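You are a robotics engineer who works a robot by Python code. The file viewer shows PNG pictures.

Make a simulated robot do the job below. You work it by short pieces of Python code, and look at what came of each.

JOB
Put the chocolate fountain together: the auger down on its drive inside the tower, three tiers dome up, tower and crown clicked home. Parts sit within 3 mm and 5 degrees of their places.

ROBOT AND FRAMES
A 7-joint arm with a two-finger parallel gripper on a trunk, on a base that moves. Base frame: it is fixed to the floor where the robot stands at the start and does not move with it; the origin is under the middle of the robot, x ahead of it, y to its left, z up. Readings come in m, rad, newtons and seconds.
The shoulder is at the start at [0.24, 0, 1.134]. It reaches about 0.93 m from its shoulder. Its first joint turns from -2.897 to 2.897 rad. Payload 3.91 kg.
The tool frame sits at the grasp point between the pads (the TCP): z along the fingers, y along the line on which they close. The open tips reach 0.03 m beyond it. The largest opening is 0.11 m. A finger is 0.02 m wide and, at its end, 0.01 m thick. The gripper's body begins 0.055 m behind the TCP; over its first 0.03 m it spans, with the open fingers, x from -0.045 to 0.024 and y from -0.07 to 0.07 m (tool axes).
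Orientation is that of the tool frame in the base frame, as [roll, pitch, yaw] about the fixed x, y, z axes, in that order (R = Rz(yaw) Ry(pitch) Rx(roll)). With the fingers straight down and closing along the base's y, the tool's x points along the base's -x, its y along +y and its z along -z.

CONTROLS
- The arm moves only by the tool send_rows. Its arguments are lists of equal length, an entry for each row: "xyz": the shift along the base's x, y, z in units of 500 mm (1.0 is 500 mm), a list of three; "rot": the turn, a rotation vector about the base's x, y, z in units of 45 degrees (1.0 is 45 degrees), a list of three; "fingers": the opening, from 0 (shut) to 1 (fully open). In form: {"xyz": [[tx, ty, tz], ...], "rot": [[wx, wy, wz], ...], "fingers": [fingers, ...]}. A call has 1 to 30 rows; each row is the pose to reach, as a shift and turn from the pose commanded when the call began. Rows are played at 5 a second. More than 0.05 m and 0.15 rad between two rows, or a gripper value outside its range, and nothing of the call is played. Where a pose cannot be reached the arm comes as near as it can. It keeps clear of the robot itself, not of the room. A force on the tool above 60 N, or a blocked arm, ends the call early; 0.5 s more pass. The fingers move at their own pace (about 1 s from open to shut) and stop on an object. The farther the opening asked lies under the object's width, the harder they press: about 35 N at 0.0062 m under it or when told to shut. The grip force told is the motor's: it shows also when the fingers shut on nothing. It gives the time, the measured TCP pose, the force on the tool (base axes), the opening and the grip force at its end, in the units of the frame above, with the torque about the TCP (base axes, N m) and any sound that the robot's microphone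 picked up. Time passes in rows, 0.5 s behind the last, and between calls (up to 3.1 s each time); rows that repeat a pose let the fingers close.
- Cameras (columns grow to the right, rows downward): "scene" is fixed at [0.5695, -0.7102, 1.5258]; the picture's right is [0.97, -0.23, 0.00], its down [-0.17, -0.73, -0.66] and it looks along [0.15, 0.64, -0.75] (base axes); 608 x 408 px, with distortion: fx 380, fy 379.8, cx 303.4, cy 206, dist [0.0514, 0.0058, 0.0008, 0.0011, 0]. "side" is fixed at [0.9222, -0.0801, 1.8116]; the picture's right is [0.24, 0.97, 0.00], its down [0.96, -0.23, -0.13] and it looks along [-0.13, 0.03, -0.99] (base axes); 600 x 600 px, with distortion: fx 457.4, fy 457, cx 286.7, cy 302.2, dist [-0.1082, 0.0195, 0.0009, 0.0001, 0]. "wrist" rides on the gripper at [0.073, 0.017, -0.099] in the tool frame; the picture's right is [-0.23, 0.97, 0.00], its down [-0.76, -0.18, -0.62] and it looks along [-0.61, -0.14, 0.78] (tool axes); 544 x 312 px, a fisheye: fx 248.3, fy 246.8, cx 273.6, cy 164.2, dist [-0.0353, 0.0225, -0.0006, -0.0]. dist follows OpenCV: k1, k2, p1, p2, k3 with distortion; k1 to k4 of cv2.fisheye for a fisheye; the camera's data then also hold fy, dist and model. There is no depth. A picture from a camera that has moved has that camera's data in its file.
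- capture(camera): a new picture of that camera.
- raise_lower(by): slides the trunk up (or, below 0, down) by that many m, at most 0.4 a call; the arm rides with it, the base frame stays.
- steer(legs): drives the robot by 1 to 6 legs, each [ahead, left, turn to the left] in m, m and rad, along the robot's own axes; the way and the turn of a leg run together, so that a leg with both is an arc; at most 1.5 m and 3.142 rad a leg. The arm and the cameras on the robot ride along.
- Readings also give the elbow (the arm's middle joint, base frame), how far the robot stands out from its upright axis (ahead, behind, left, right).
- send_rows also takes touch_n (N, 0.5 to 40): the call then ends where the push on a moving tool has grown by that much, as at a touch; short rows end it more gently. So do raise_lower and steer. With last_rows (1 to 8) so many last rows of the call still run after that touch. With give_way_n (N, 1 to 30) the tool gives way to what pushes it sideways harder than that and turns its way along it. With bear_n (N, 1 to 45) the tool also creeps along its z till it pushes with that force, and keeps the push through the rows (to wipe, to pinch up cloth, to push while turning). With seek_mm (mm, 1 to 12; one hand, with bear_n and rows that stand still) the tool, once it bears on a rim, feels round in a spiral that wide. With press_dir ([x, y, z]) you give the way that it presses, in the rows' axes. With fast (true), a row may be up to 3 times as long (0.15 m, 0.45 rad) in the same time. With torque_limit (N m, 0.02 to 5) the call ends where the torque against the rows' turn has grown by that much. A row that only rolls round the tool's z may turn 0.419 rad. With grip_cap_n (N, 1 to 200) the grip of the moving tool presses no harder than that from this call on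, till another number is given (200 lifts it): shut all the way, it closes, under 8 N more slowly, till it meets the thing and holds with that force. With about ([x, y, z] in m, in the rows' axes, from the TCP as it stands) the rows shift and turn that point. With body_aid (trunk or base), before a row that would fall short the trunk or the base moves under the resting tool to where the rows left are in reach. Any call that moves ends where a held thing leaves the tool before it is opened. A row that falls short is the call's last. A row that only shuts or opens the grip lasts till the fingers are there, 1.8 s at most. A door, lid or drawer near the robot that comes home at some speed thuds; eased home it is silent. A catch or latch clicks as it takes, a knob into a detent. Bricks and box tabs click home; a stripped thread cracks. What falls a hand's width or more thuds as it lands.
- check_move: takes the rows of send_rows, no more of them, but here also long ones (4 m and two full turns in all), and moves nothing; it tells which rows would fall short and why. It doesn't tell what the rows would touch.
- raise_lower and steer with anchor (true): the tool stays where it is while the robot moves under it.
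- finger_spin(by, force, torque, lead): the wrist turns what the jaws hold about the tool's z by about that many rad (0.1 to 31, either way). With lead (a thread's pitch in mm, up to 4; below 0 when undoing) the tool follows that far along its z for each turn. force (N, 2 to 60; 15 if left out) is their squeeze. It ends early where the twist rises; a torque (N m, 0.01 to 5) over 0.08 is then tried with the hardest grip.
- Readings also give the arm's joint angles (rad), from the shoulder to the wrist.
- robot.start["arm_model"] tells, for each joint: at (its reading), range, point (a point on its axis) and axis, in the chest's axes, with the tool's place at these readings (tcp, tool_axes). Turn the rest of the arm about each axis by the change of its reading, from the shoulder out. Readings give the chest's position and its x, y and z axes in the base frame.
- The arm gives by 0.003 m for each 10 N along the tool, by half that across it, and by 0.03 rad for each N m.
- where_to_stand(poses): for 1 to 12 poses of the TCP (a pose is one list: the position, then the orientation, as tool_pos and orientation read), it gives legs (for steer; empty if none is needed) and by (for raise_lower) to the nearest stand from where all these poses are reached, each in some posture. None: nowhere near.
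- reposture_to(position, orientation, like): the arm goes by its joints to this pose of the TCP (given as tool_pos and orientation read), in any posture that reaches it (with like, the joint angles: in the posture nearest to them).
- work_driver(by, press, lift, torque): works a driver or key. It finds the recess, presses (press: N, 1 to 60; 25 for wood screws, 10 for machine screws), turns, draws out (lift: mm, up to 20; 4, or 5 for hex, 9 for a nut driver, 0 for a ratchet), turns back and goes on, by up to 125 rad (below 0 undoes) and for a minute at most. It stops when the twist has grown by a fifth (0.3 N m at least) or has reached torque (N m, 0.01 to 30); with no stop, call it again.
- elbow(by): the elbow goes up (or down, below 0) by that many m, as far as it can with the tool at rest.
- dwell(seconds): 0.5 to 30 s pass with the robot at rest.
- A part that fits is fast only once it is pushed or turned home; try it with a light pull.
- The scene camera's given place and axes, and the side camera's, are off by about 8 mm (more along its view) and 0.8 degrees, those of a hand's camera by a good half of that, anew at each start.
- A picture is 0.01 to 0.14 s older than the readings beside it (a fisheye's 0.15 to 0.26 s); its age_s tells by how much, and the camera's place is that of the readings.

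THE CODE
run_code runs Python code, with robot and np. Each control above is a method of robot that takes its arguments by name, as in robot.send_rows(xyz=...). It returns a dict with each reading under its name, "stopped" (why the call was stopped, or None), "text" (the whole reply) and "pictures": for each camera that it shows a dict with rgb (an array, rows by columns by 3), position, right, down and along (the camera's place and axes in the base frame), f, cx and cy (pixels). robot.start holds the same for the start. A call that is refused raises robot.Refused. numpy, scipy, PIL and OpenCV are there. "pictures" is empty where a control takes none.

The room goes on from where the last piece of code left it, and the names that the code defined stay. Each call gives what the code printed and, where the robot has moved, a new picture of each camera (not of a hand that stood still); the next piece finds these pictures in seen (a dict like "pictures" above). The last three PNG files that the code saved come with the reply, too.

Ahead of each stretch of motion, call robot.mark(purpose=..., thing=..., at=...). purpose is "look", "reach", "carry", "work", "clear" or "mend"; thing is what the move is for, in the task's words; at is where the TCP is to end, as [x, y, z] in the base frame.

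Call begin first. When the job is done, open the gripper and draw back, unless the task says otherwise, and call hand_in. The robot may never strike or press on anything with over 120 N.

Request:
begin()

```text
The code runs in /workdir/runs/start0.
time: 0.0
tool_pos: [0.5793, 0.2437, 1.0716]
orientation: [3.139, 0.0, -3.141]
contact_force: [-0.4, 0.4, 0.0]
torque: [-0.06, -0.04, 0.0]
finger_gap: 0.1101
grasp_force: 0.0
joint angles: [-1.655, 1.71, 1.271, 2.028, 1.309, 1.773, 2.719]
elbow: [0.2459, 0.3558, 1.1912]
trunk travel left (down, up): [-0.649, 0.034]
robot x, y, heading: [-0.0011, -0.0011, -0.004]
stands out: [0.626, 0.34, 0.425, 0.34]
chest position: [0.1407, -0.0003, 1.1335]
chest axes: [[1.0, 0.0, 0.0], [0.0, 1.0, 0.0], [0.0, 0.0, 1.0]]
at 0 s; pictures: scene, wrist, side
```

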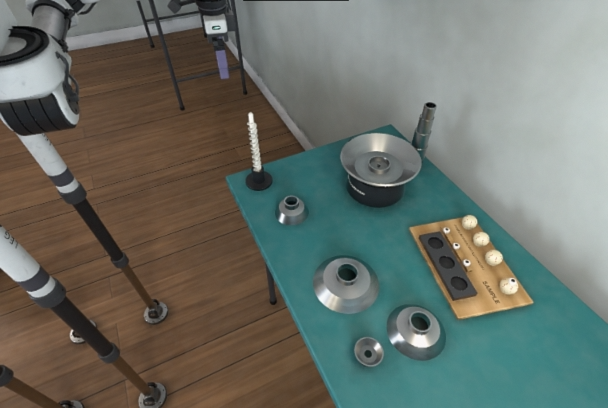

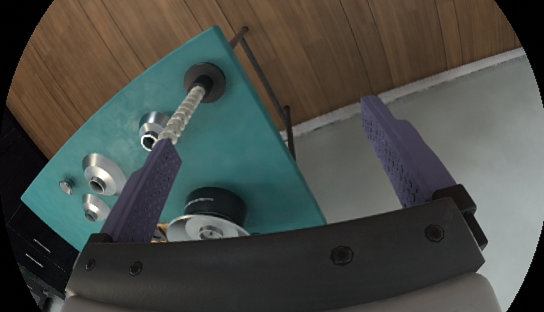

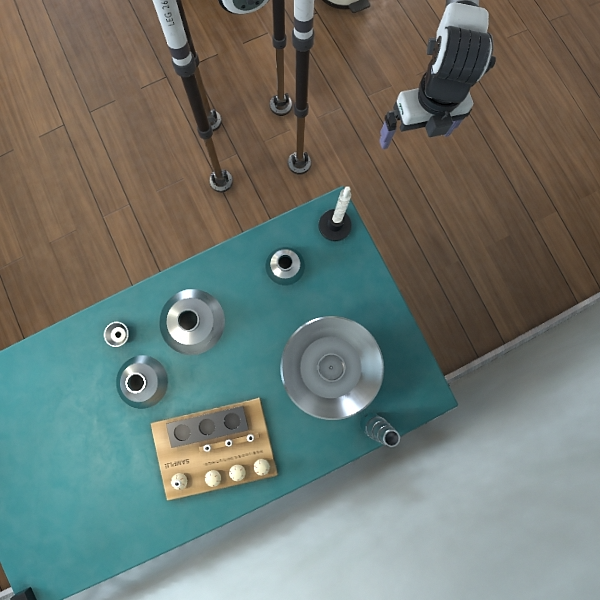

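```python
from PIL import Image
import cv2, os
S=robot.start
print(S.keys())
for k,v in S.items():
    if k not in('pictures',): print(k,v)
for c,p in S['pictures'].items():
    print(c,{k:v for k,v in p.items() if k!='rgb'})
def crop(p,x0,y0,x1,y1,s,name):
    rgb=p['rgb'] if isinstance(p,dict) else p
    im=Image.fromarray(np.asarray(rgb).astype(np.uint8)).crop((x0,y0,x1,y1)).resize((int((x1-x0)*s),int((y1-y0)*s)),Image.BICUBIC)
    im.save(name)
P0=S['pictures']
crop(P0['scene'],220,80,480,250,5,'a.png')
crop(P0['scene'],290,200,550,390,5,'b.png')
crop(P0['side'],250,170,450,470,4,'c.png')
print(os.getcwd())
```

```text
dict_keys(['stopped', 'text', 'time', 'tool_pos', 'orientation', 'contact_force', 'torque', 'finger_gap', 'grasp_force', 'joint angles', 'elbow', 'trunk travel left (down, up)', 'robot x, y, heading', 'stands out', 'chest position', 'chest axes', 'pictures', 'arm_model'])
stopped None
text time: 0.0
tool_pos: [0.5793, 0.2437, 1.0716]
orientation: [3.139, 0.0, -3.141]
contact_force: [-0.4, 0.4, 0.0]
torque: [-0.06, -0.04, 0.0]
finger_gap: 0.1101
grasp_force: 0.0
joint angles: [-1.655, 1.71, 1.271, 2.028, 1.309, 1.773, 2.719]
elbow: [0.2459, 0.3558, 1.1912]
trunk travel left (down, up): [-0.649, 0.034]
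robot x, y, heading: [-0.0011, -0.0011, -0.004]
stands out: [0.626, 0.34, 0.425, 0.34]
chest position: [0.1407, -0.0003, 1.1335]
chest axes: [[1.0, 0.0, 0.0], [0.0, 1.0, 0.0], [0.0, 0.0, 1.0]]
time 0.0
tool_pos [0.5793, 0.2437, 1.0716]
orientation [3.139, 0.0, -3.141]
contact_force [-0.4, 0.4, 0.0]
torque [-0.06, -0.04, 0.0]
finger_gap 0.1101
grasp_force 0.0
joint angles [-1.655, 1.71, 1.271, 2.028, 1.309, 1.773, 2.719]
elbow [0.2459, 0.3558, 1.1912]
trunk travel left (down, up) [-0.649, 0.034]
robot x, y, heading [-0.0011, -0.0011, -0.004]
stands out [0.626, 0.34, 0.425, 0.34]
chest position [0.1407, -0.0003, 1.1335]
chest axes [[1.0, 0.0, 0.0], [0.0, 1.0, 0.0], [0.0, 0.0, 1.0]]
arm_model {'at': [-1.65387, 1.7099, 1.27043, 2.02895, 1.30847, 1.77378, 2.7187], 'range': [[-2.86234, 2.86234], [-1.15192, 2.16421], [-2.56563, 2.56563], [0.03491, 2.56563], [-2.86234, 2.86234], [-2.00713, 2.00713], [-3.00197, 3.00197]], 'point': [[0.1, 0.0, 0.1], [0.1, 0.0, 0.0], [0.0911, 0.1066, 0.015], [0.1041, 0.3566, 0.0603], [0.2193, 0.3422, 0.0925], [0.438, 0.2437, 0.1418], [0.438, 0.2437, 0.0718]], 'axis': [[0.0, 0.0, -1.0], [0.9965, 0.083, 0.0], [-0.0822, 0.9869, 0.1387], [0.2839, 0.1566, -0.946], [0.8932, -0.402, 0.2015], [0.4104, 0.9119, 0.0], [0.0, 0.0, -1.0]], 'slides': [False, False, False, False, False, False, False], 'tcp': [0.438, 0.2437, -0.0632], 'tool_axes': [[-1.0, 0.0, 0.0], [0.0, 1.0, 0.0], [0.0, 0.0, -1.0]]}
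scene {'position': array([ 0.5695, -0.7102,  1.5258]), 'right': array([ 0.974 , -0.2267,  0.    ]), 'down': array([-0.1704, -0.7321, -0.6595]), 'along': array([ 0.1495,  0.6424, -0.7517]), 'f': 380.0, 'cx': 303.4, 'cy': 206.0, 'fy': 379.8, 'dist': array([0.0514, 0.0058, 0.0008, 0.0011, 0.    ]), 'model': 'radial', 'age_s': 0.116}
wrist {'position': array([0.5053, 0.2598, 1.1697]), 'right': array([ 2.275e-01,  9.737e-01, -8.000e-04]), 'down': array([ 0.7623, -0.1776,  0.6224]), 'along': array([ 0.6059, -0.1422, -0.7827]), 'f': 248.3, 'cx': 273.6, 'cy': 164.2, 'fy': 246.8, 'dist': array([-0.0353,  0.0225, -0.0006, -0.    ]), 'model': 'fisheye', 'age_s': 0.222}
side {'position': array([ 0.9222, -0.0801,  1.8116]), 'right': array([0.2358, 0.9718, 0.    ]), 'down': array([ 0.9636, -0.2338, -0.13  ]), 'along': array([-0.1263,  0.0306, -0.9915]), 'f': 457.4, 'cx': 286.7, 'cy': 302.2, 'fy': 457.0, 'dist': array([-1.082e-01,  1.950e-02,  9.000e-04,  1.000e-04,  0.000e+00]), 'model': 'radial', 'age_s': 0.126}
/workdir/runs/start0
at 0 s; pictures: a.png, b.png, c.png
```

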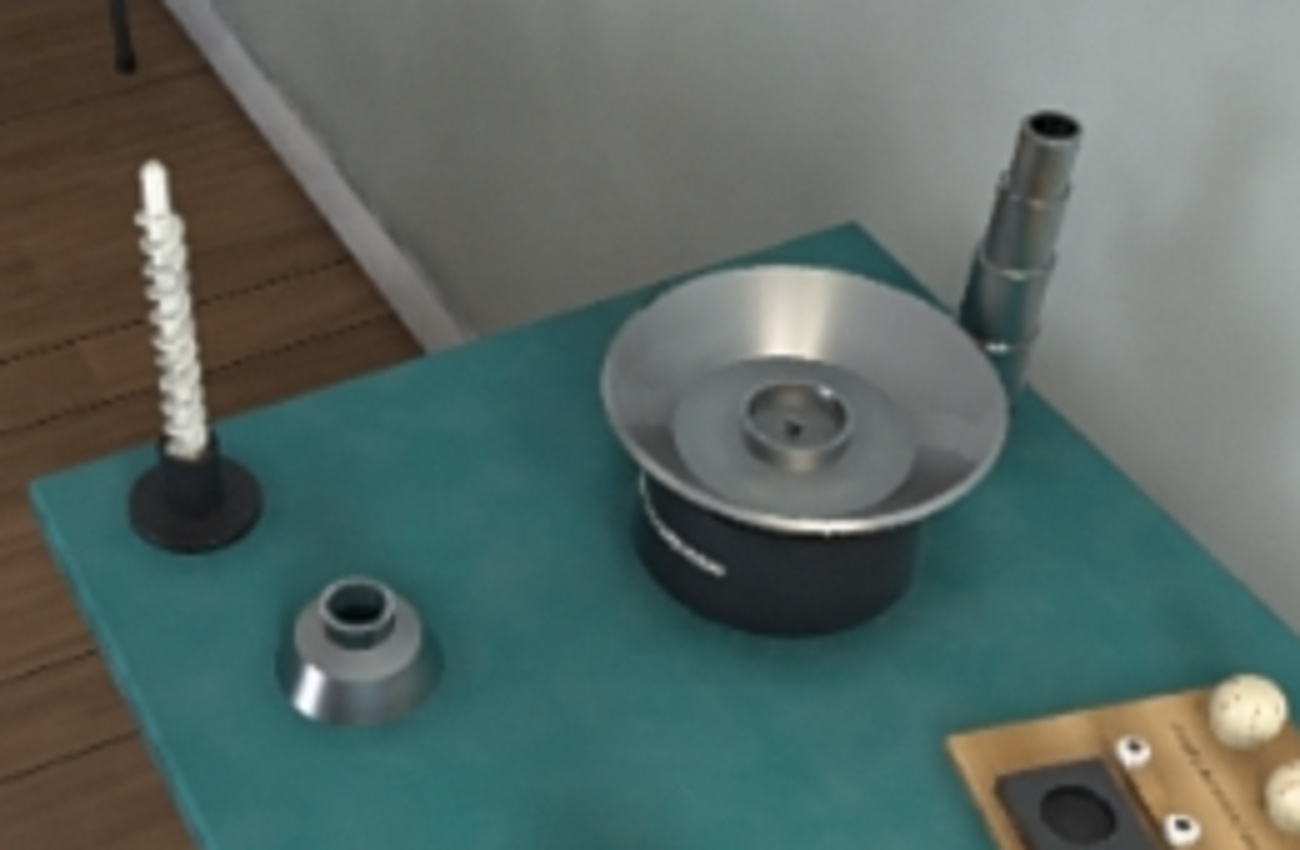

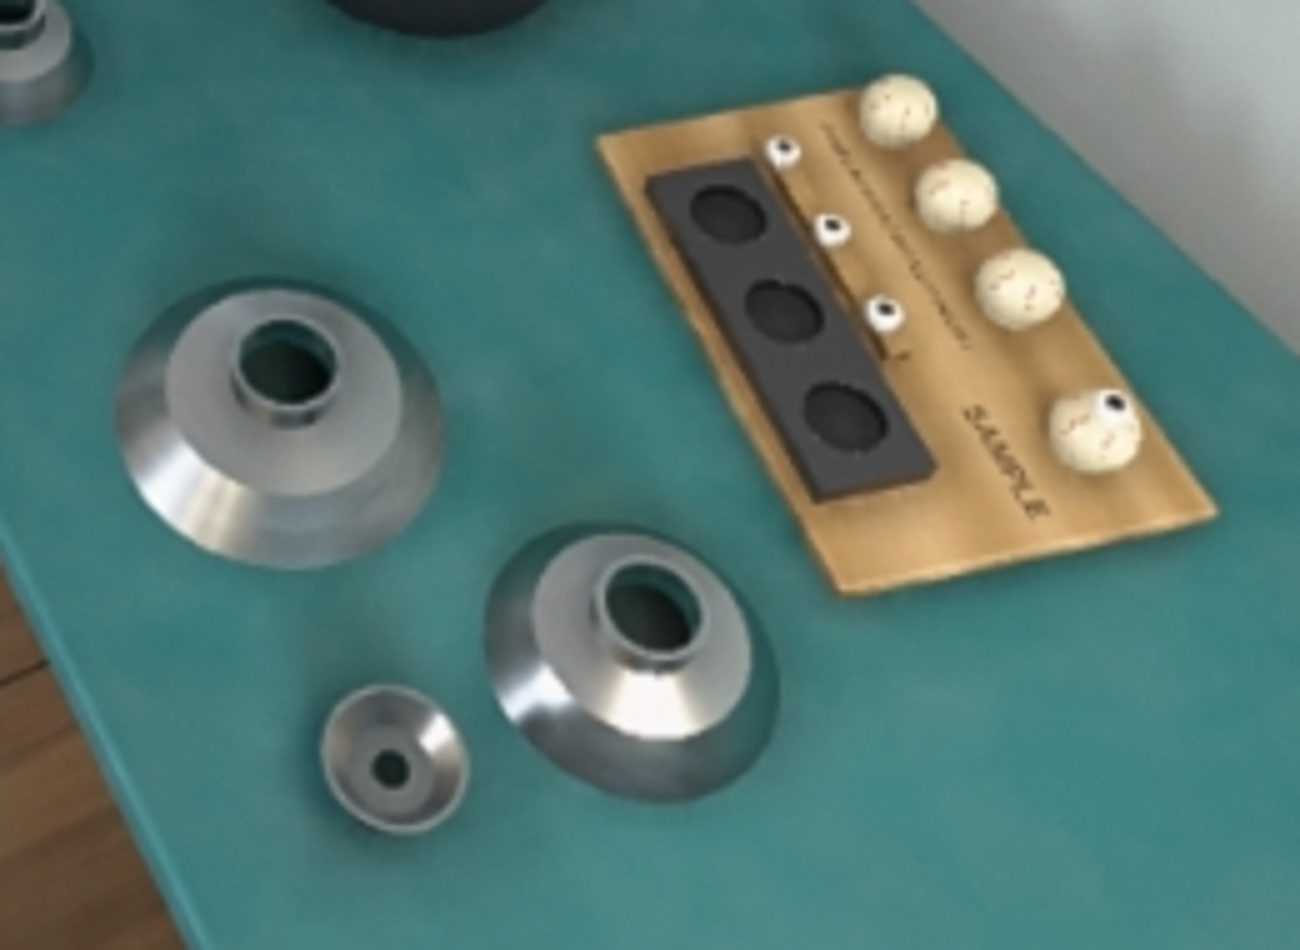

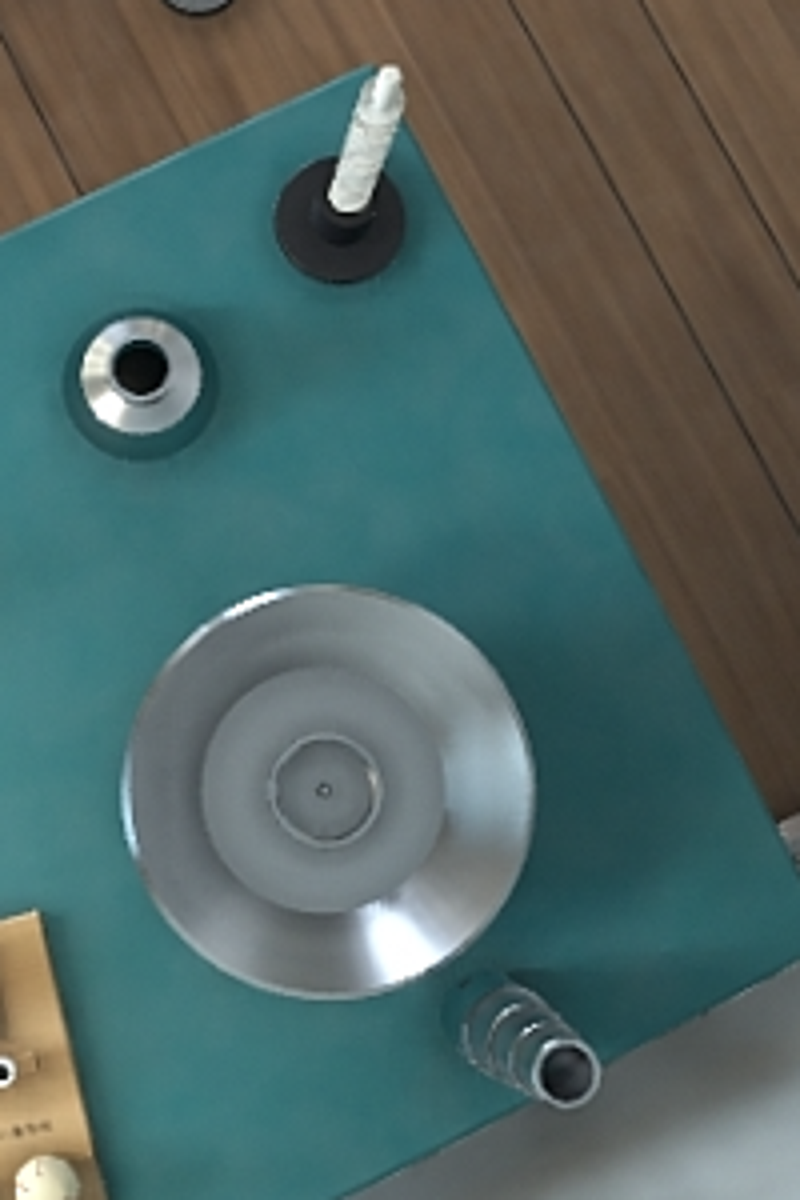

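```python
from scipy.spatial.transform import Rotation as Rot
from scipy.optimize import least_squares
def camR(c): 
    R=np.array([c['right'],c['down'],c['along']],float)
    u,s,vt=np.linalg.svd(R); return u@vt
def K(c): return np.array([[c['f'],0,c['cx']],[0,c['fy'],c['cy']],[0,0,1.]])
def proj(c,X):
    X=np.atleast_2d(np.asarray(X,float))
    Y=(X-np.asarray(c['position']))@camR(c).T
    if c['model']=='fisheye':
        r=np.hypot(Y[:,0],Y[:,1]); th=np.arctan2(r,Y[:,2]); k=c['dist']
        td=th*(1+k[0]*th**2+k[1]*th**4+k[2]*th**6+k[3]*th**8)
        s=td/np.maximum(r,1e-12)
        return np.c_[c['f']*Y[:,0]*s+c['cx'],c['fy']*Y[:,1]*s+c['cy']]
    x=Y[:,0]/Y[:,2];y=Y[:,1]/Y[:,2];r2=x*x+y*y;k1,k2,p1,p2,k3=c['dist']
    d=1+k1*r2+k2*r2**2+k3*r2**3
    return np.c_[c['f']*(x*d+2*p1*x*y+p2*(r2+2*x*x))+c['cx'],c['fy']*(y*d+p1*(r2+2*y*y)+2*p2*x*y)+c['cy']]
def ray(c,uv):
    uv=np.asarray(uv,float).reshape(-1,1,2)
    if c['model']=='fisheye':
        a=(uv[:,0,0]-c['cx'])/c['f'];b=(uv[:,0,1]-c['cy'])/c['fy'];td=np.hypot(a,b);th=td.copy();k=c['dist']
        for i in range(30): th=td/(1+k[0]*th**2+k[1]*th**4+k[2]*th**6+k[3]*th**8)
        d=np.c_[a/td*np.sin(th),b/td*np.sin(th),np.cos(th)]
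    else:
        n=cv2.undistortPointsIter(uv,K(c),np.asarray(c['dist'],float),None,None,(3,100,1e-10)).reshape(-1,2)
        d=np.c_[n,np.ones(len(n))]
    d=d@camR(c); return d/np.linalg.norm(d,axis=1)[:,None]
def atz(c,uv,z):
    d=ray(c,uv);o=np.asarray(c['position']);return o+d*((z-o[2])/d[:,2])[:,None]
def tri(obs):
    A=np.zeros((3,3));b=np.zeros(3)
    for c,uv in obs:
        d=ray(c,uv)[0];M=np.eye(3)-np.outer(d,d);A+=M;b+=M@np.asarray(c['position'])
    X=np.linalg.solve(A,b)
    return X,[np.round(proj(c,X)[0]-uv,1) for c,uv in obs]
def avg(cam,n=8):
    rs=[robot.capture(camera=cam) for i in range(n)]
    c=dict(rs[-1]['pictures'][cam]); c['rgb']=np.mean([r['pictures'][cam]['rgb'].astype(float) for r in rs],0)
    c['reading']={k:v for k,v in rs[-1].items() if k!='pictures'}
    return c
np.set_printoptions(precision=4,suppress=True)
A0={k:avg(k) for k in('scene','side','wrist')}
print(A0['scene']['reading'])
sc,sd,wr=A0['scene'],A0['side'],A0['wrist']
a=lambda x,y:np.array([220+x/5-.5,80+y/5-.5])
b=lambda x,y:np.array([290+x/5-.5,200+y/5-.5])
c=lambda x,y:np.array([250+x/4-.5,170+y/4-.5])
for n,o in dict(augertop=[(sc,a(152,166)),(sd,c(390,74))],corner=[(sc,a(30,483)),(sd,c(377,64)),(wr,(216,25))],corner2=[(sc,a(855,221)),(sd,(457.5,405))],
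  pin=[(sc,a(795,425)),(sd,c(324,791))],towertop=[(sc,a(1053,126)),(sd,c(567,1072))],small=[(sc,a(357,601)),(sd,c(140,367))],
  big=[(sc,b(287,361)),(sd,(187.5,320))],mid=[(sc,b(653,608)),(sd,(133,383))],crown=[(sc,b(395,758)),(sd,(116,334))],bowl=[(sc,a(805,396)),(sd,c(329,791))]).items():
    print(n,*tri(o))
crop(sd,90,270,290,430,6,'a.png')
crop(wr,0,0,340,260,4,'b.png')
crop(sc,395,90,455,175,12,'c.png')
```

```text
{'stopped': None, 'text': 'taken', 'taken': ''}
augertop [0.6214 0.1149 0.9558] [array([-0.3, -0.1]), array([-0.1,  0.5])]
corner [0.5261 0.156  0.7172] [array([-0.6, -0.8]), array([-3.1, -0.1]), array([3.6, 0.8])]
corner2 [1.1207 0.297  0.7051] [array([0.5, 0.1]), array([ 0.2, -0.7])]
pin [0.9547 0.0113 0.8011] [array([0.6, 0.1]), array([ 0.2, -0.7])]
towertop [1.1079 0.0806 0.9253] [array([0.7, 0.1]), array([ 0.2, -0.9])]
small [ 0.6934 -0.0299  0.7643] [array([0.1, 0. ]), array([ 0. , -0.1])]
big [ 0.774  -0.2796  0.7645] [array([0.5, 0.1]), array([ 0.1, -0.5])]
mid [ 0.8852 -0.4301  0.7714] [array([1.4, 0.3]), array([ 0.5, -1.1])]
crown [ 0.7645 -0.4564  0.7478] [array([0.4, 0.1]), array([ 0.1, -0.3])]
bowl [0.9557 0.0114 0.8226] [array([0.1, 0. ]), array([ 0. , -0.1])]
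at 0 s; pictures: a.png, b.png, c.png
```

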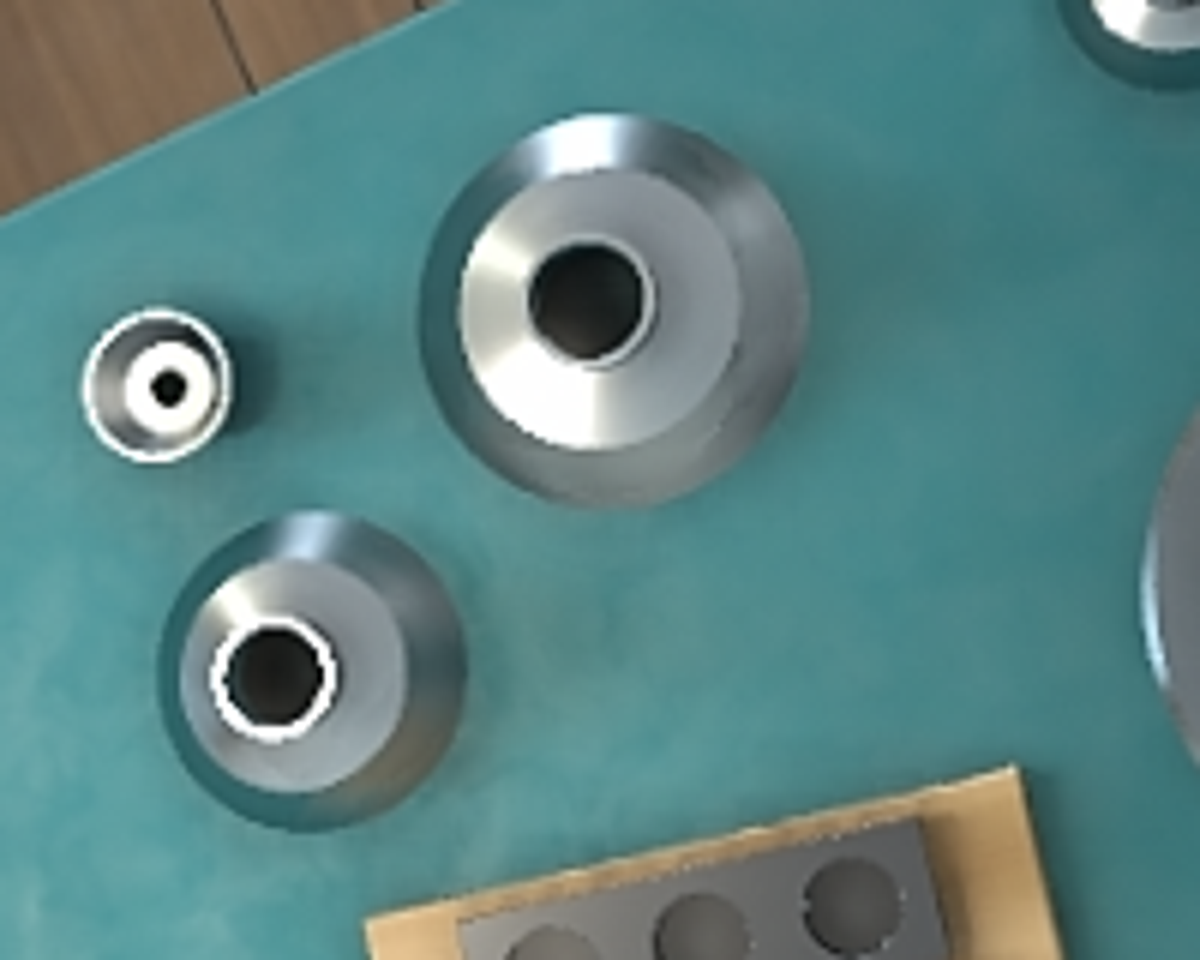

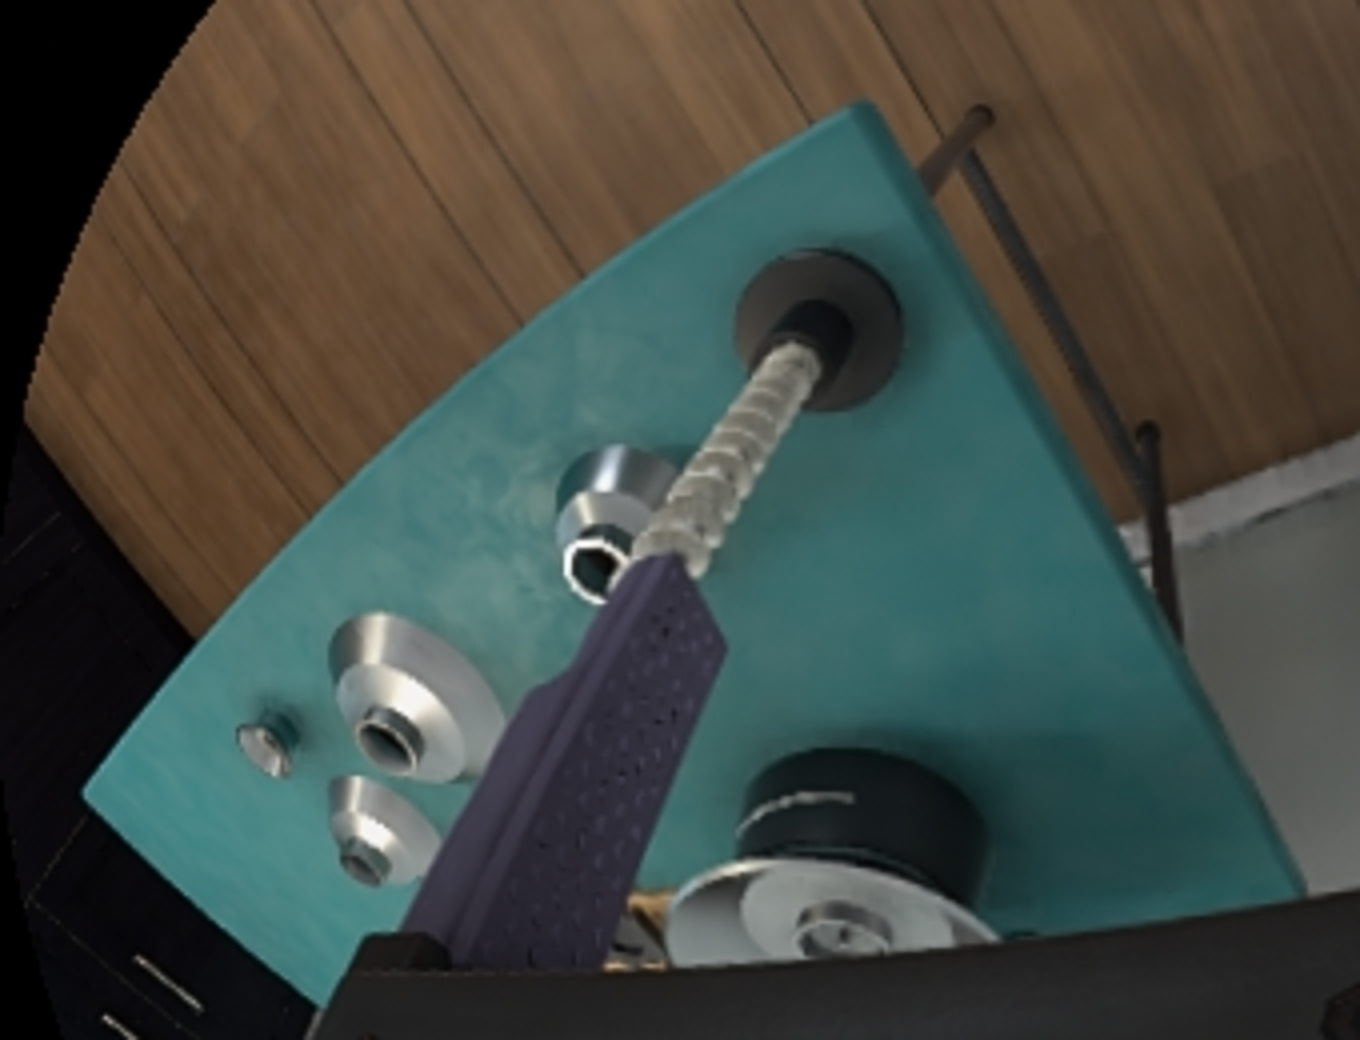

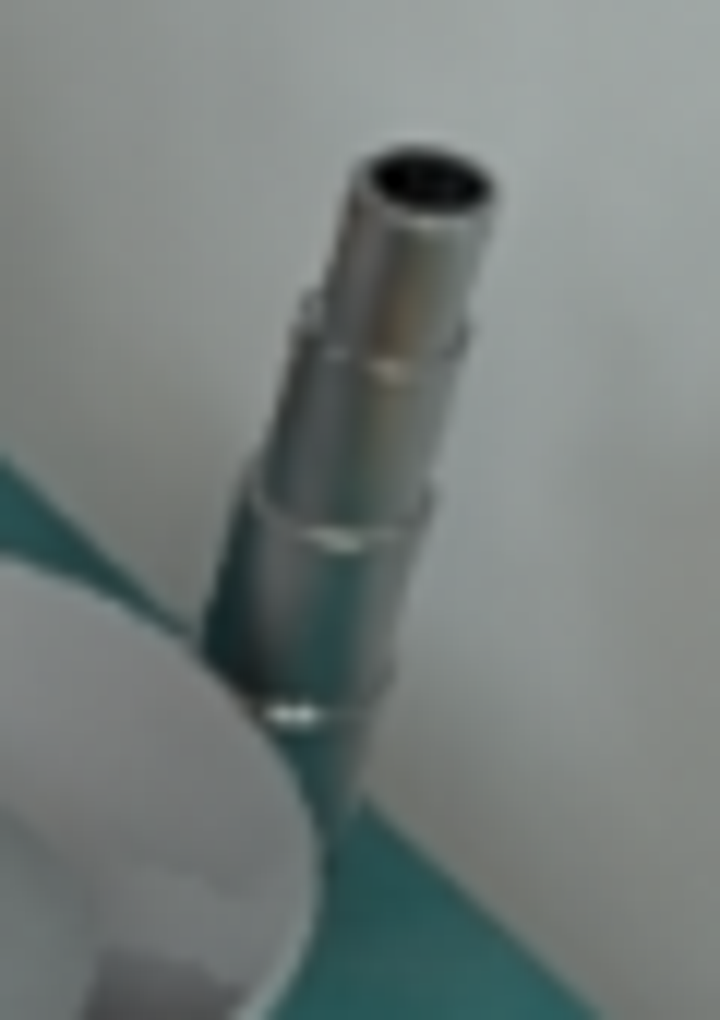

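```python
print(atz(sd,[(221,181),(299,162),(281,103),(213,120),(360,5)],0.01))
print(atz(sc,[(155,312),(152,395),(83,330),(70,405),(273,302),(183,108),(245,93),(153,46)],0.01))
print('table',atz(sd,[(344,186),(457,405),(0,351),(60,600),(0,560)],0.71))
print('wall base',atz(sd,[(600,293),(447,375)],0.0))
print('legs',atz(wr,[(246,28),(287,107)],0.0))
crop(sd,120,0,520,260,3,'a.png')
crop(sc,0,0,304,408,3,'b.png')
```

```text
[[ 0.1334 -0.17    0.01  ]
 [ 0.1289  0.1653  0.01  ]
 [-0.156   0.1561  0.01  ]
 [-0.1483 -0.1455  0.01  ]
 [-0.5686  0.6281  0.01  ]]
[[ 0.125   0.1472  0.01  ]
 [ 0.1258 -0.1815  0.01  ]
 [-0.1521  0.1366  0.01  ]
 [-0.1516 -0.143   0.01  ]
 [ 0.6173  0.0763  0.01  ]
 [ 0.2748  1.6344  0.01  ]
 [ 0.7082  1.7251  0.01  ]
 [ 0.0633  2.5708  0.01  ]]
table [[ 0.5269  0.1654  0.71  ]
 [ 1.121   0.2933  0.71  ]
 [ 0.732  -0.7728  0.71  ]
 [ 1.3527 -0.7433  0.71  ]
 [ 1.2318 -0.8731  0.71  ]]
wall base [[0.9642 1.2704 0.    ]
 [1.1252 0.5261 0.    ]]
legs [[0.6054 0.1063 0.    ]
 [1.0562 0.2013 0.    ]]
at 0 s; pictures: a.png, b.png
```

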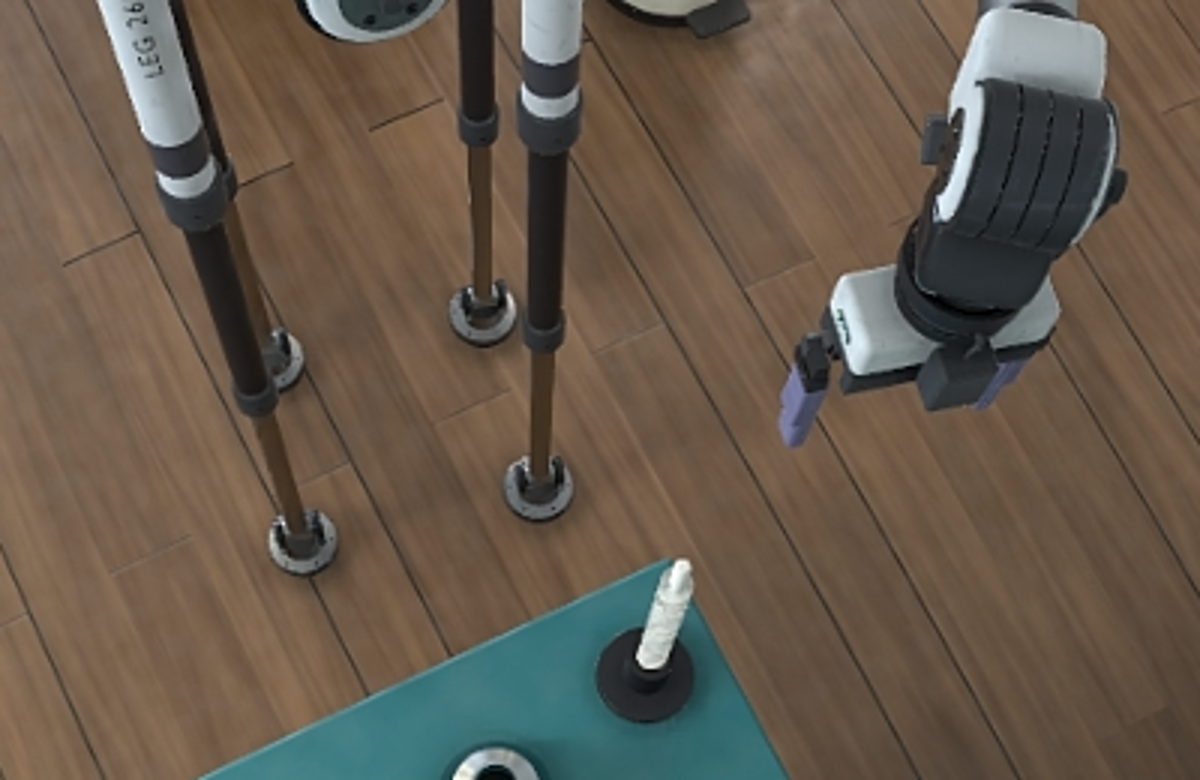

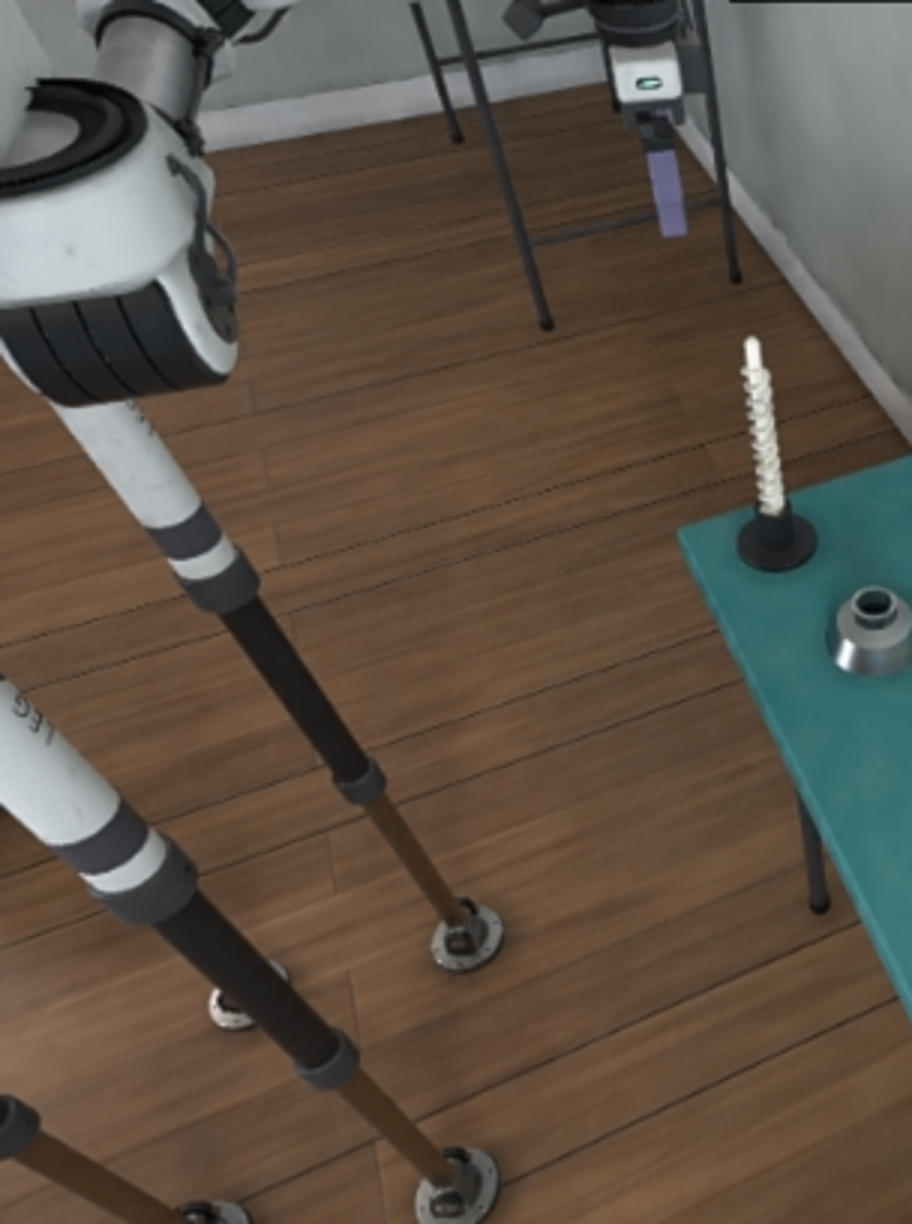

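```python
o=[np.pi,0,np.pi]
poses=[[1.108,0.08,0.91]+o,[1.108,0.08,1.06]+o,[0.955,0.011,1.28]+o,[0.955,0.011,0.88]+o,[0.621,0.115,0.96]+o,[0.621,0.115,1.1]+o,[0.693,-0.03,0.77]+o,[0.774,-0.28,0.77]+o,[0.885,-0.43,0.77]+o,[0.7645,-0.456,0.745]+o]
print(robot.where_to_stand(poses=poses))
AM=S['arm_model']
def fk(q,chest,chR=np.eye(3)):
    T=np.eye(4);pts=[]
    for i in range(7):
        ax=np.array(AM['axis'][i]);ax/=np.linalg.norm(ax);p=np.array(AM['point'][i])
        pts.append((T@np.r_[p,1])[:3])
        R=Rot.from_rotvec(ax*(q[i]-AM['at'][i])).as_matrix();M=np.eye(4);M[:3,:3]=R;M[:3,3]=p-R@p;T=T@M
    pts.append((T@np.r_[AM['tcp'],1])[:3])
    return np.array(pts)@chR.T+chest, chR@T[:3,:3]@np.array(AM['tool_axes']).T
for q4 in (0.035,0.3,0.5,0.7,1.0,2.56):
    q=np.array(AM['at']);q[3]=q4;p,_=fk(q,np.zeros(3));print(q4,np.linalg.norm(p[5]-p[1]))
import inspect
print([m for m in dir(robot) if not m.startswith('_')])
```

```text
{'stopped': None, 'text': 'legs: [[0.3, -0.225, 0.0]]\nby: 0.0', 'legs': [[0.3, -0.225, 0.0]], 'by': 0.0, 'pictures': {}}
0.035 0.7211284336821232
0.3 0.7224682813494333
0.5 0.7150860483355606
0.7 0.7005589120125081
1.0 0.6657082082948431
2.56 0.2740686762184473
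['Refused', 'start']
at 0 s; pictures: scene, wrist, side
```

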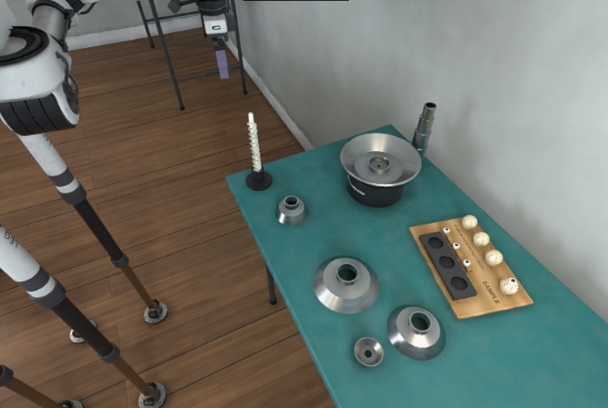

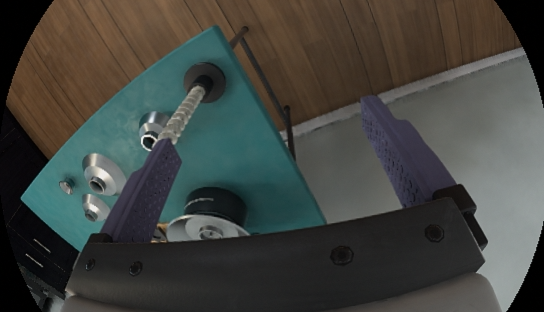

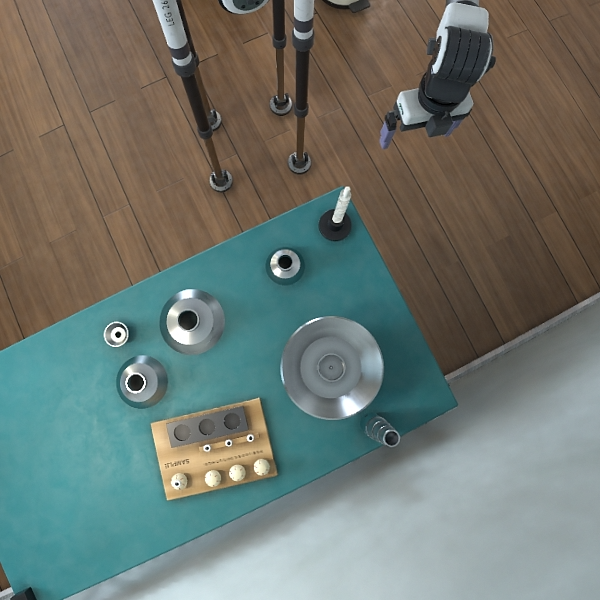

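```python
OBS=[dict(r=S,**A0)]
def rec(r,n=6):
    d=dict(r={k:v for k,v in r.items() if k!='pictures'})
    for k in('scene','side','wrist'): d[k]=avg(k,n)
    OBS.append(d); print('obs',len(OBS)-1); return d
robot.mark(purpose='reach',thing='tower',at=[1.108,0.08,0.92])
r=robot.steer(legs=[[0.24,-0.18,0.0]])
print(r['text'])
d=rec(r)
print({k:v for k,v in d['wrist'].items() if k not in('rgb','reading')})
crop(d['wrist'],100,0,440,260,4,'a.png')
```

```text
time: 2.4
tool_pos: [0.8126, 0.062, 1.0709]
orientation: [3.141, 0.001, 3.137]
contact_force: [-0.1, 0.0, 0.4]
torque: [-0.01, -0.01, 0.03]
finger_gap: 0.1101
grasp_force: 0.0
joint angles: [-1.655, 1.71, 1.271, 2.028, 1.309, 1.773, 2.719]
elbow: [0.4785, 0.1777, 1.1914]
trunk travel left (down, up): [-0.649, 0.034]
robot x, y, heading: [0.2347, -0.1777, -0.011]
stands out: [0.626, 0.34, 0.425, 0.34]
chest position: [0.3746, -0.1795, 1.1337]
chest axes: [[1.0, -0.0045, -0.0002], [0.0045, 1.0, 0.0002], [0.0002, -0.0002, 1.0]]
obs 1
{'position': array([0.739 , 0.0804, 1.1683]), 'right': array([0.2315, 0.9728, 0.0016]), 'down': array([ 0.7605, -0.182 ,  0.6233]), 'along': array([ 0.6067, -0.1431, -0.7819]), 'f': 248.3, 'cx': 273.6, 'cy': 164.2, 'fy': 246.8, 'dist': array([-0.0353,  0.0225, -0.0006, -0.    ]), 'model': 'fisheye', 'age_s': 0.203}
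at 2 s; pictures: scene, wrist, side, a.png
```

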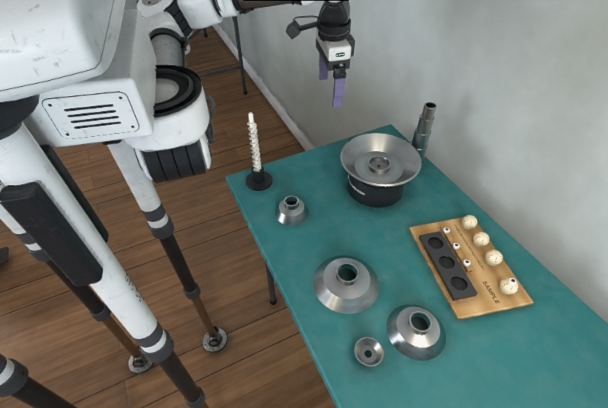

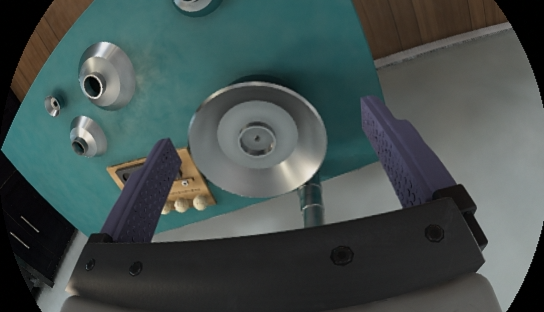

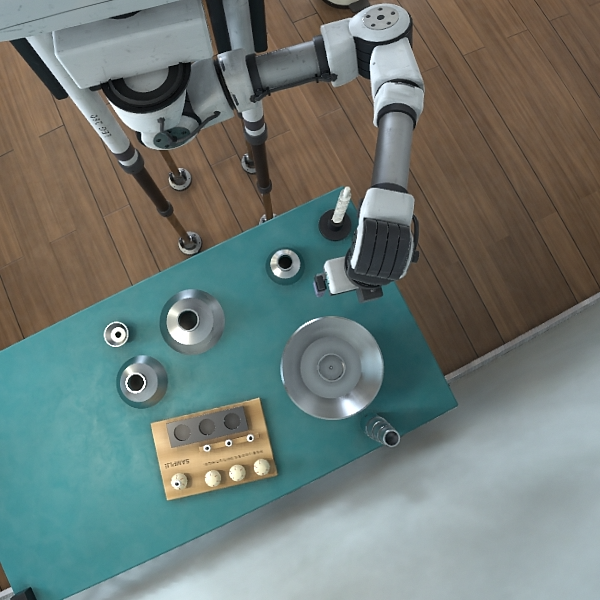

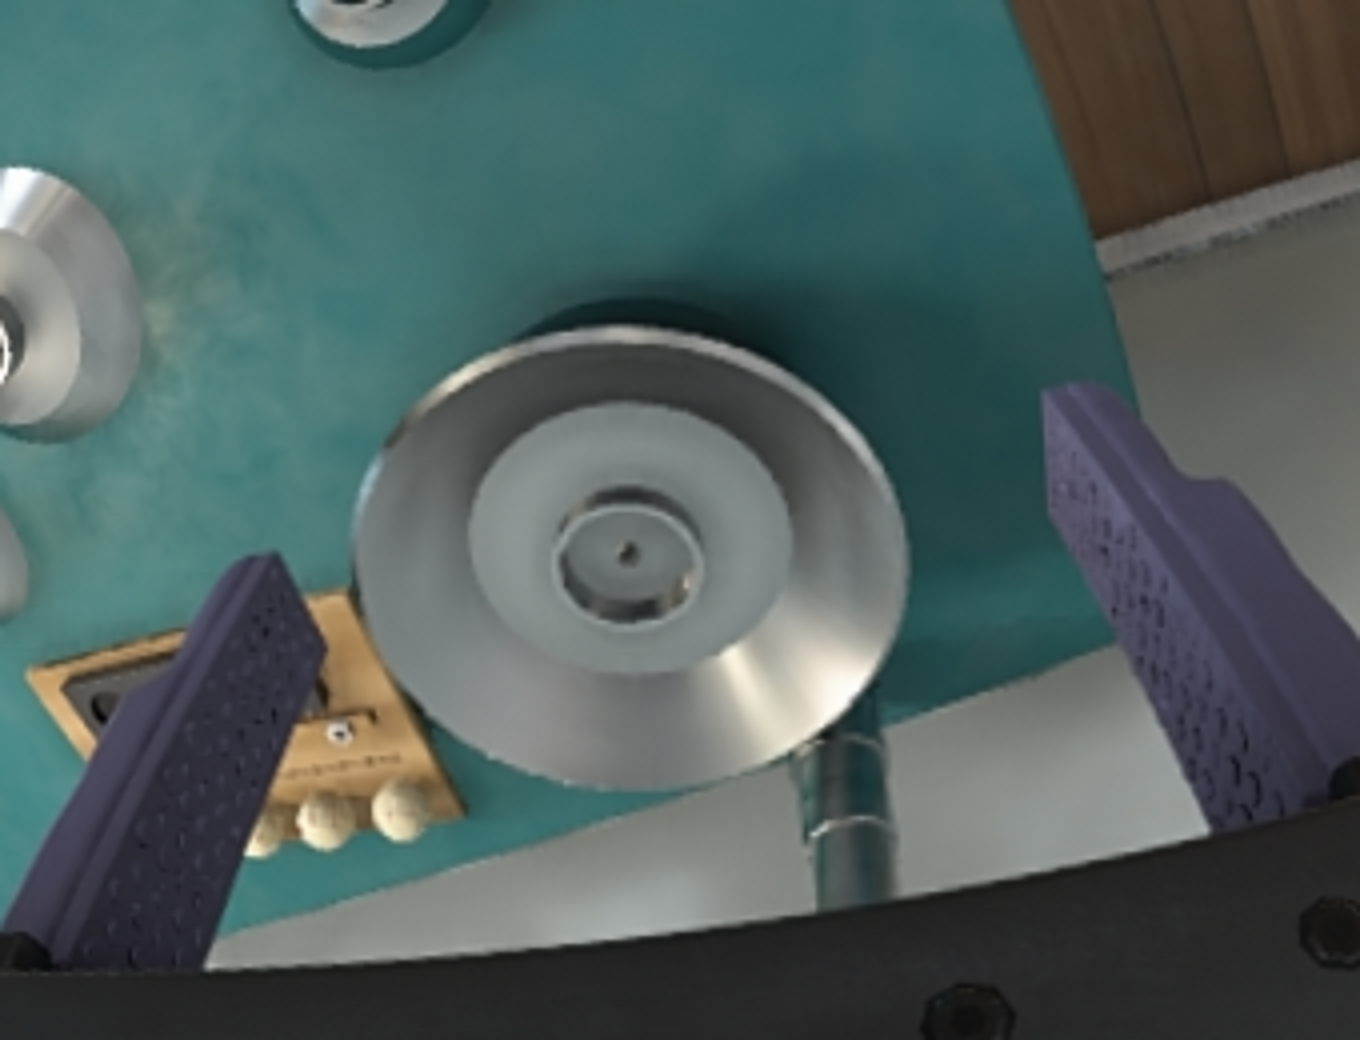

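```python
from scipy.interpolate import CubicSpline
RD=Rot.from_euler('xyz',[np.pi,0,np.pi])
def Ryaw(y): return Rot.from_rotvec([0,0,y])*RD
last=r
CMD=dict(p=np.array(r['tool_pos']),R=Rot.from_euler('xyz',r['orientation']),f=1.0)
def sync(r):
    CMD['p']=np.array(r['tool_pos']);CMD['R']=Rot.from_euler('xyz',r['orientation'])
def path(wps,blend=0.04):
    wps=[np.array(w,float) for w in wps];out=[wps[0]]
    bl=np.broadcast_to(blend,(max(len(wps)-2,0),))
    for i in range(1,len(wps)-1):
        a,b_,c_=wps[i-1],wps[i],wps[i+1]
        la,lc=np.linalg.norm(a-b_),np.linalg.norm(c_-b_)
        p0=b_+(a-b_)/la*min(bl[i-1],la*(0.95 if i==1 else .5));p2=b_+(c_-b_)/lc*min(bl[i-1],lc*(0.95 if i==len(wps)-2 else .5))
        for t in np.linspace(0,1,15): out.append((1-t)**2*p0+2*t*(1-t)*b_+t*t*p2)
    out.append(wps[-1]);out=np.array(out)
    s=np.r_[0,np.cumsum(np.linalg.norm(np.diff(out,axis=0),axis=1))]
    return out,s
def rows(wps,R=None,f=None,step=0.035,blend=0.04,nmin=2,fr=(0,1),rr=(0,1)):
    pts,s=path([CMD['p']]+list(wps),blend);L=s[-1]
    R=CMD['R'] if R is None else R;f=CMD['f'] if f is None else f
    rv=(R*CMD['R'].inv()).as_rotvec()
    n=int(max(nmin,np.ceil(L/step)+(2 if L>2*step else 1),np.ceil(np.linalg.norm(rv)/0.09/(rr[1]-rr[0]))+1));n=min(n,30)
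    w=np.minimum(1,np.minimum(np.arange(1,n+1),np.arange(n,0,-1))/3.);u=np.cumsum(w)/w.sum()
    P=np.array([np.interp(u*L,s,pts[:,k]) for k in range(3)]).T
    ur=np.clip((u-rr[0])/(rr[1]-rr[0]),0,1);uf=np.clip((u-fr[0])/(fr[1]-fr[0]),0,1)
    return dict(xyz=((P-CMD['p'])/0.5).tolist(),rot=(np.outer(ur,rv)/(np.pi/4)).tolist(),fingers=np.clip(CMD['f']+(f-CMD['f'])*uf,0,1).tolist()),(pts[-1],R,f)
def go(wps,R=None,f=None,step=0.035,blend=0.04,nmin=2,fr=(0,1),rr=(0,1),check=False,**kw):
    global last
    a_,(p,R,f)=rows(wps,R,f,step,blend,nmin,fr,rr)
    if check: 
        t=robot.check_move(**a_);print(t['text']);return t
    r=robot.send_rows(**a_,**kw);last=r
    CMD.update(p=p,R=R,f=f)
    if r['stopped']: sync(r)
    print('stopped:',r['stopped']);print(r['text'])
    return r
go([[1.108,0.08,0.98],[1.108,0.08,0.91]],R=RD,check=True)
r=go([[0.975,0.07,1.02]],R=RD)
d=rec(r)
crop(d['wrist'],100,0,440,260,4,'a.png')
```

```text
would fall short: row 10, 11, 12, 13 (row 10: joint 7 at its end (1 is at the shoulder); short by 0.028 m and 0.0 rad; another posture of the arm reaches the last pose; with body_aid the robot looks for a place from which the rows are in reach)
stopped: None
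time: 4.2
tool_pos: [0.976, 0.0732, 1.0199]
orientation: [3.141, 0.001, 3.138]
contact_force: [0.8, -0.9, -0.6]
torque: [-0.02, -0.01, -0.01]
finger_gap: 0.1101
grasp_force: 0.0
joint angles: [-1.237, 1.679, 1.45, 1.525, 1.466, 1.695, 2.841]
elbow: [0.6233, 0.1466, 1.1743]
joints allow a turn about the tool's z of: [0.175, -5.934]
trunk travel left (down, up): [-0.649, 0.034]
robot x, y, heading: [0.235, -0.1779, -0.011]
stands out: [0.786, 0.34, 0.389, 0.34]
chest position: [0.3748, -0.1796, 1.1337]
chest axes: [[1.0, -0.0044, 0.0], [0.0044, 1.0, 0.0], [0.0, 0.0, 1.0]]
obs 2
at 4 s; pictures: scene, wrist, side, a.png
```

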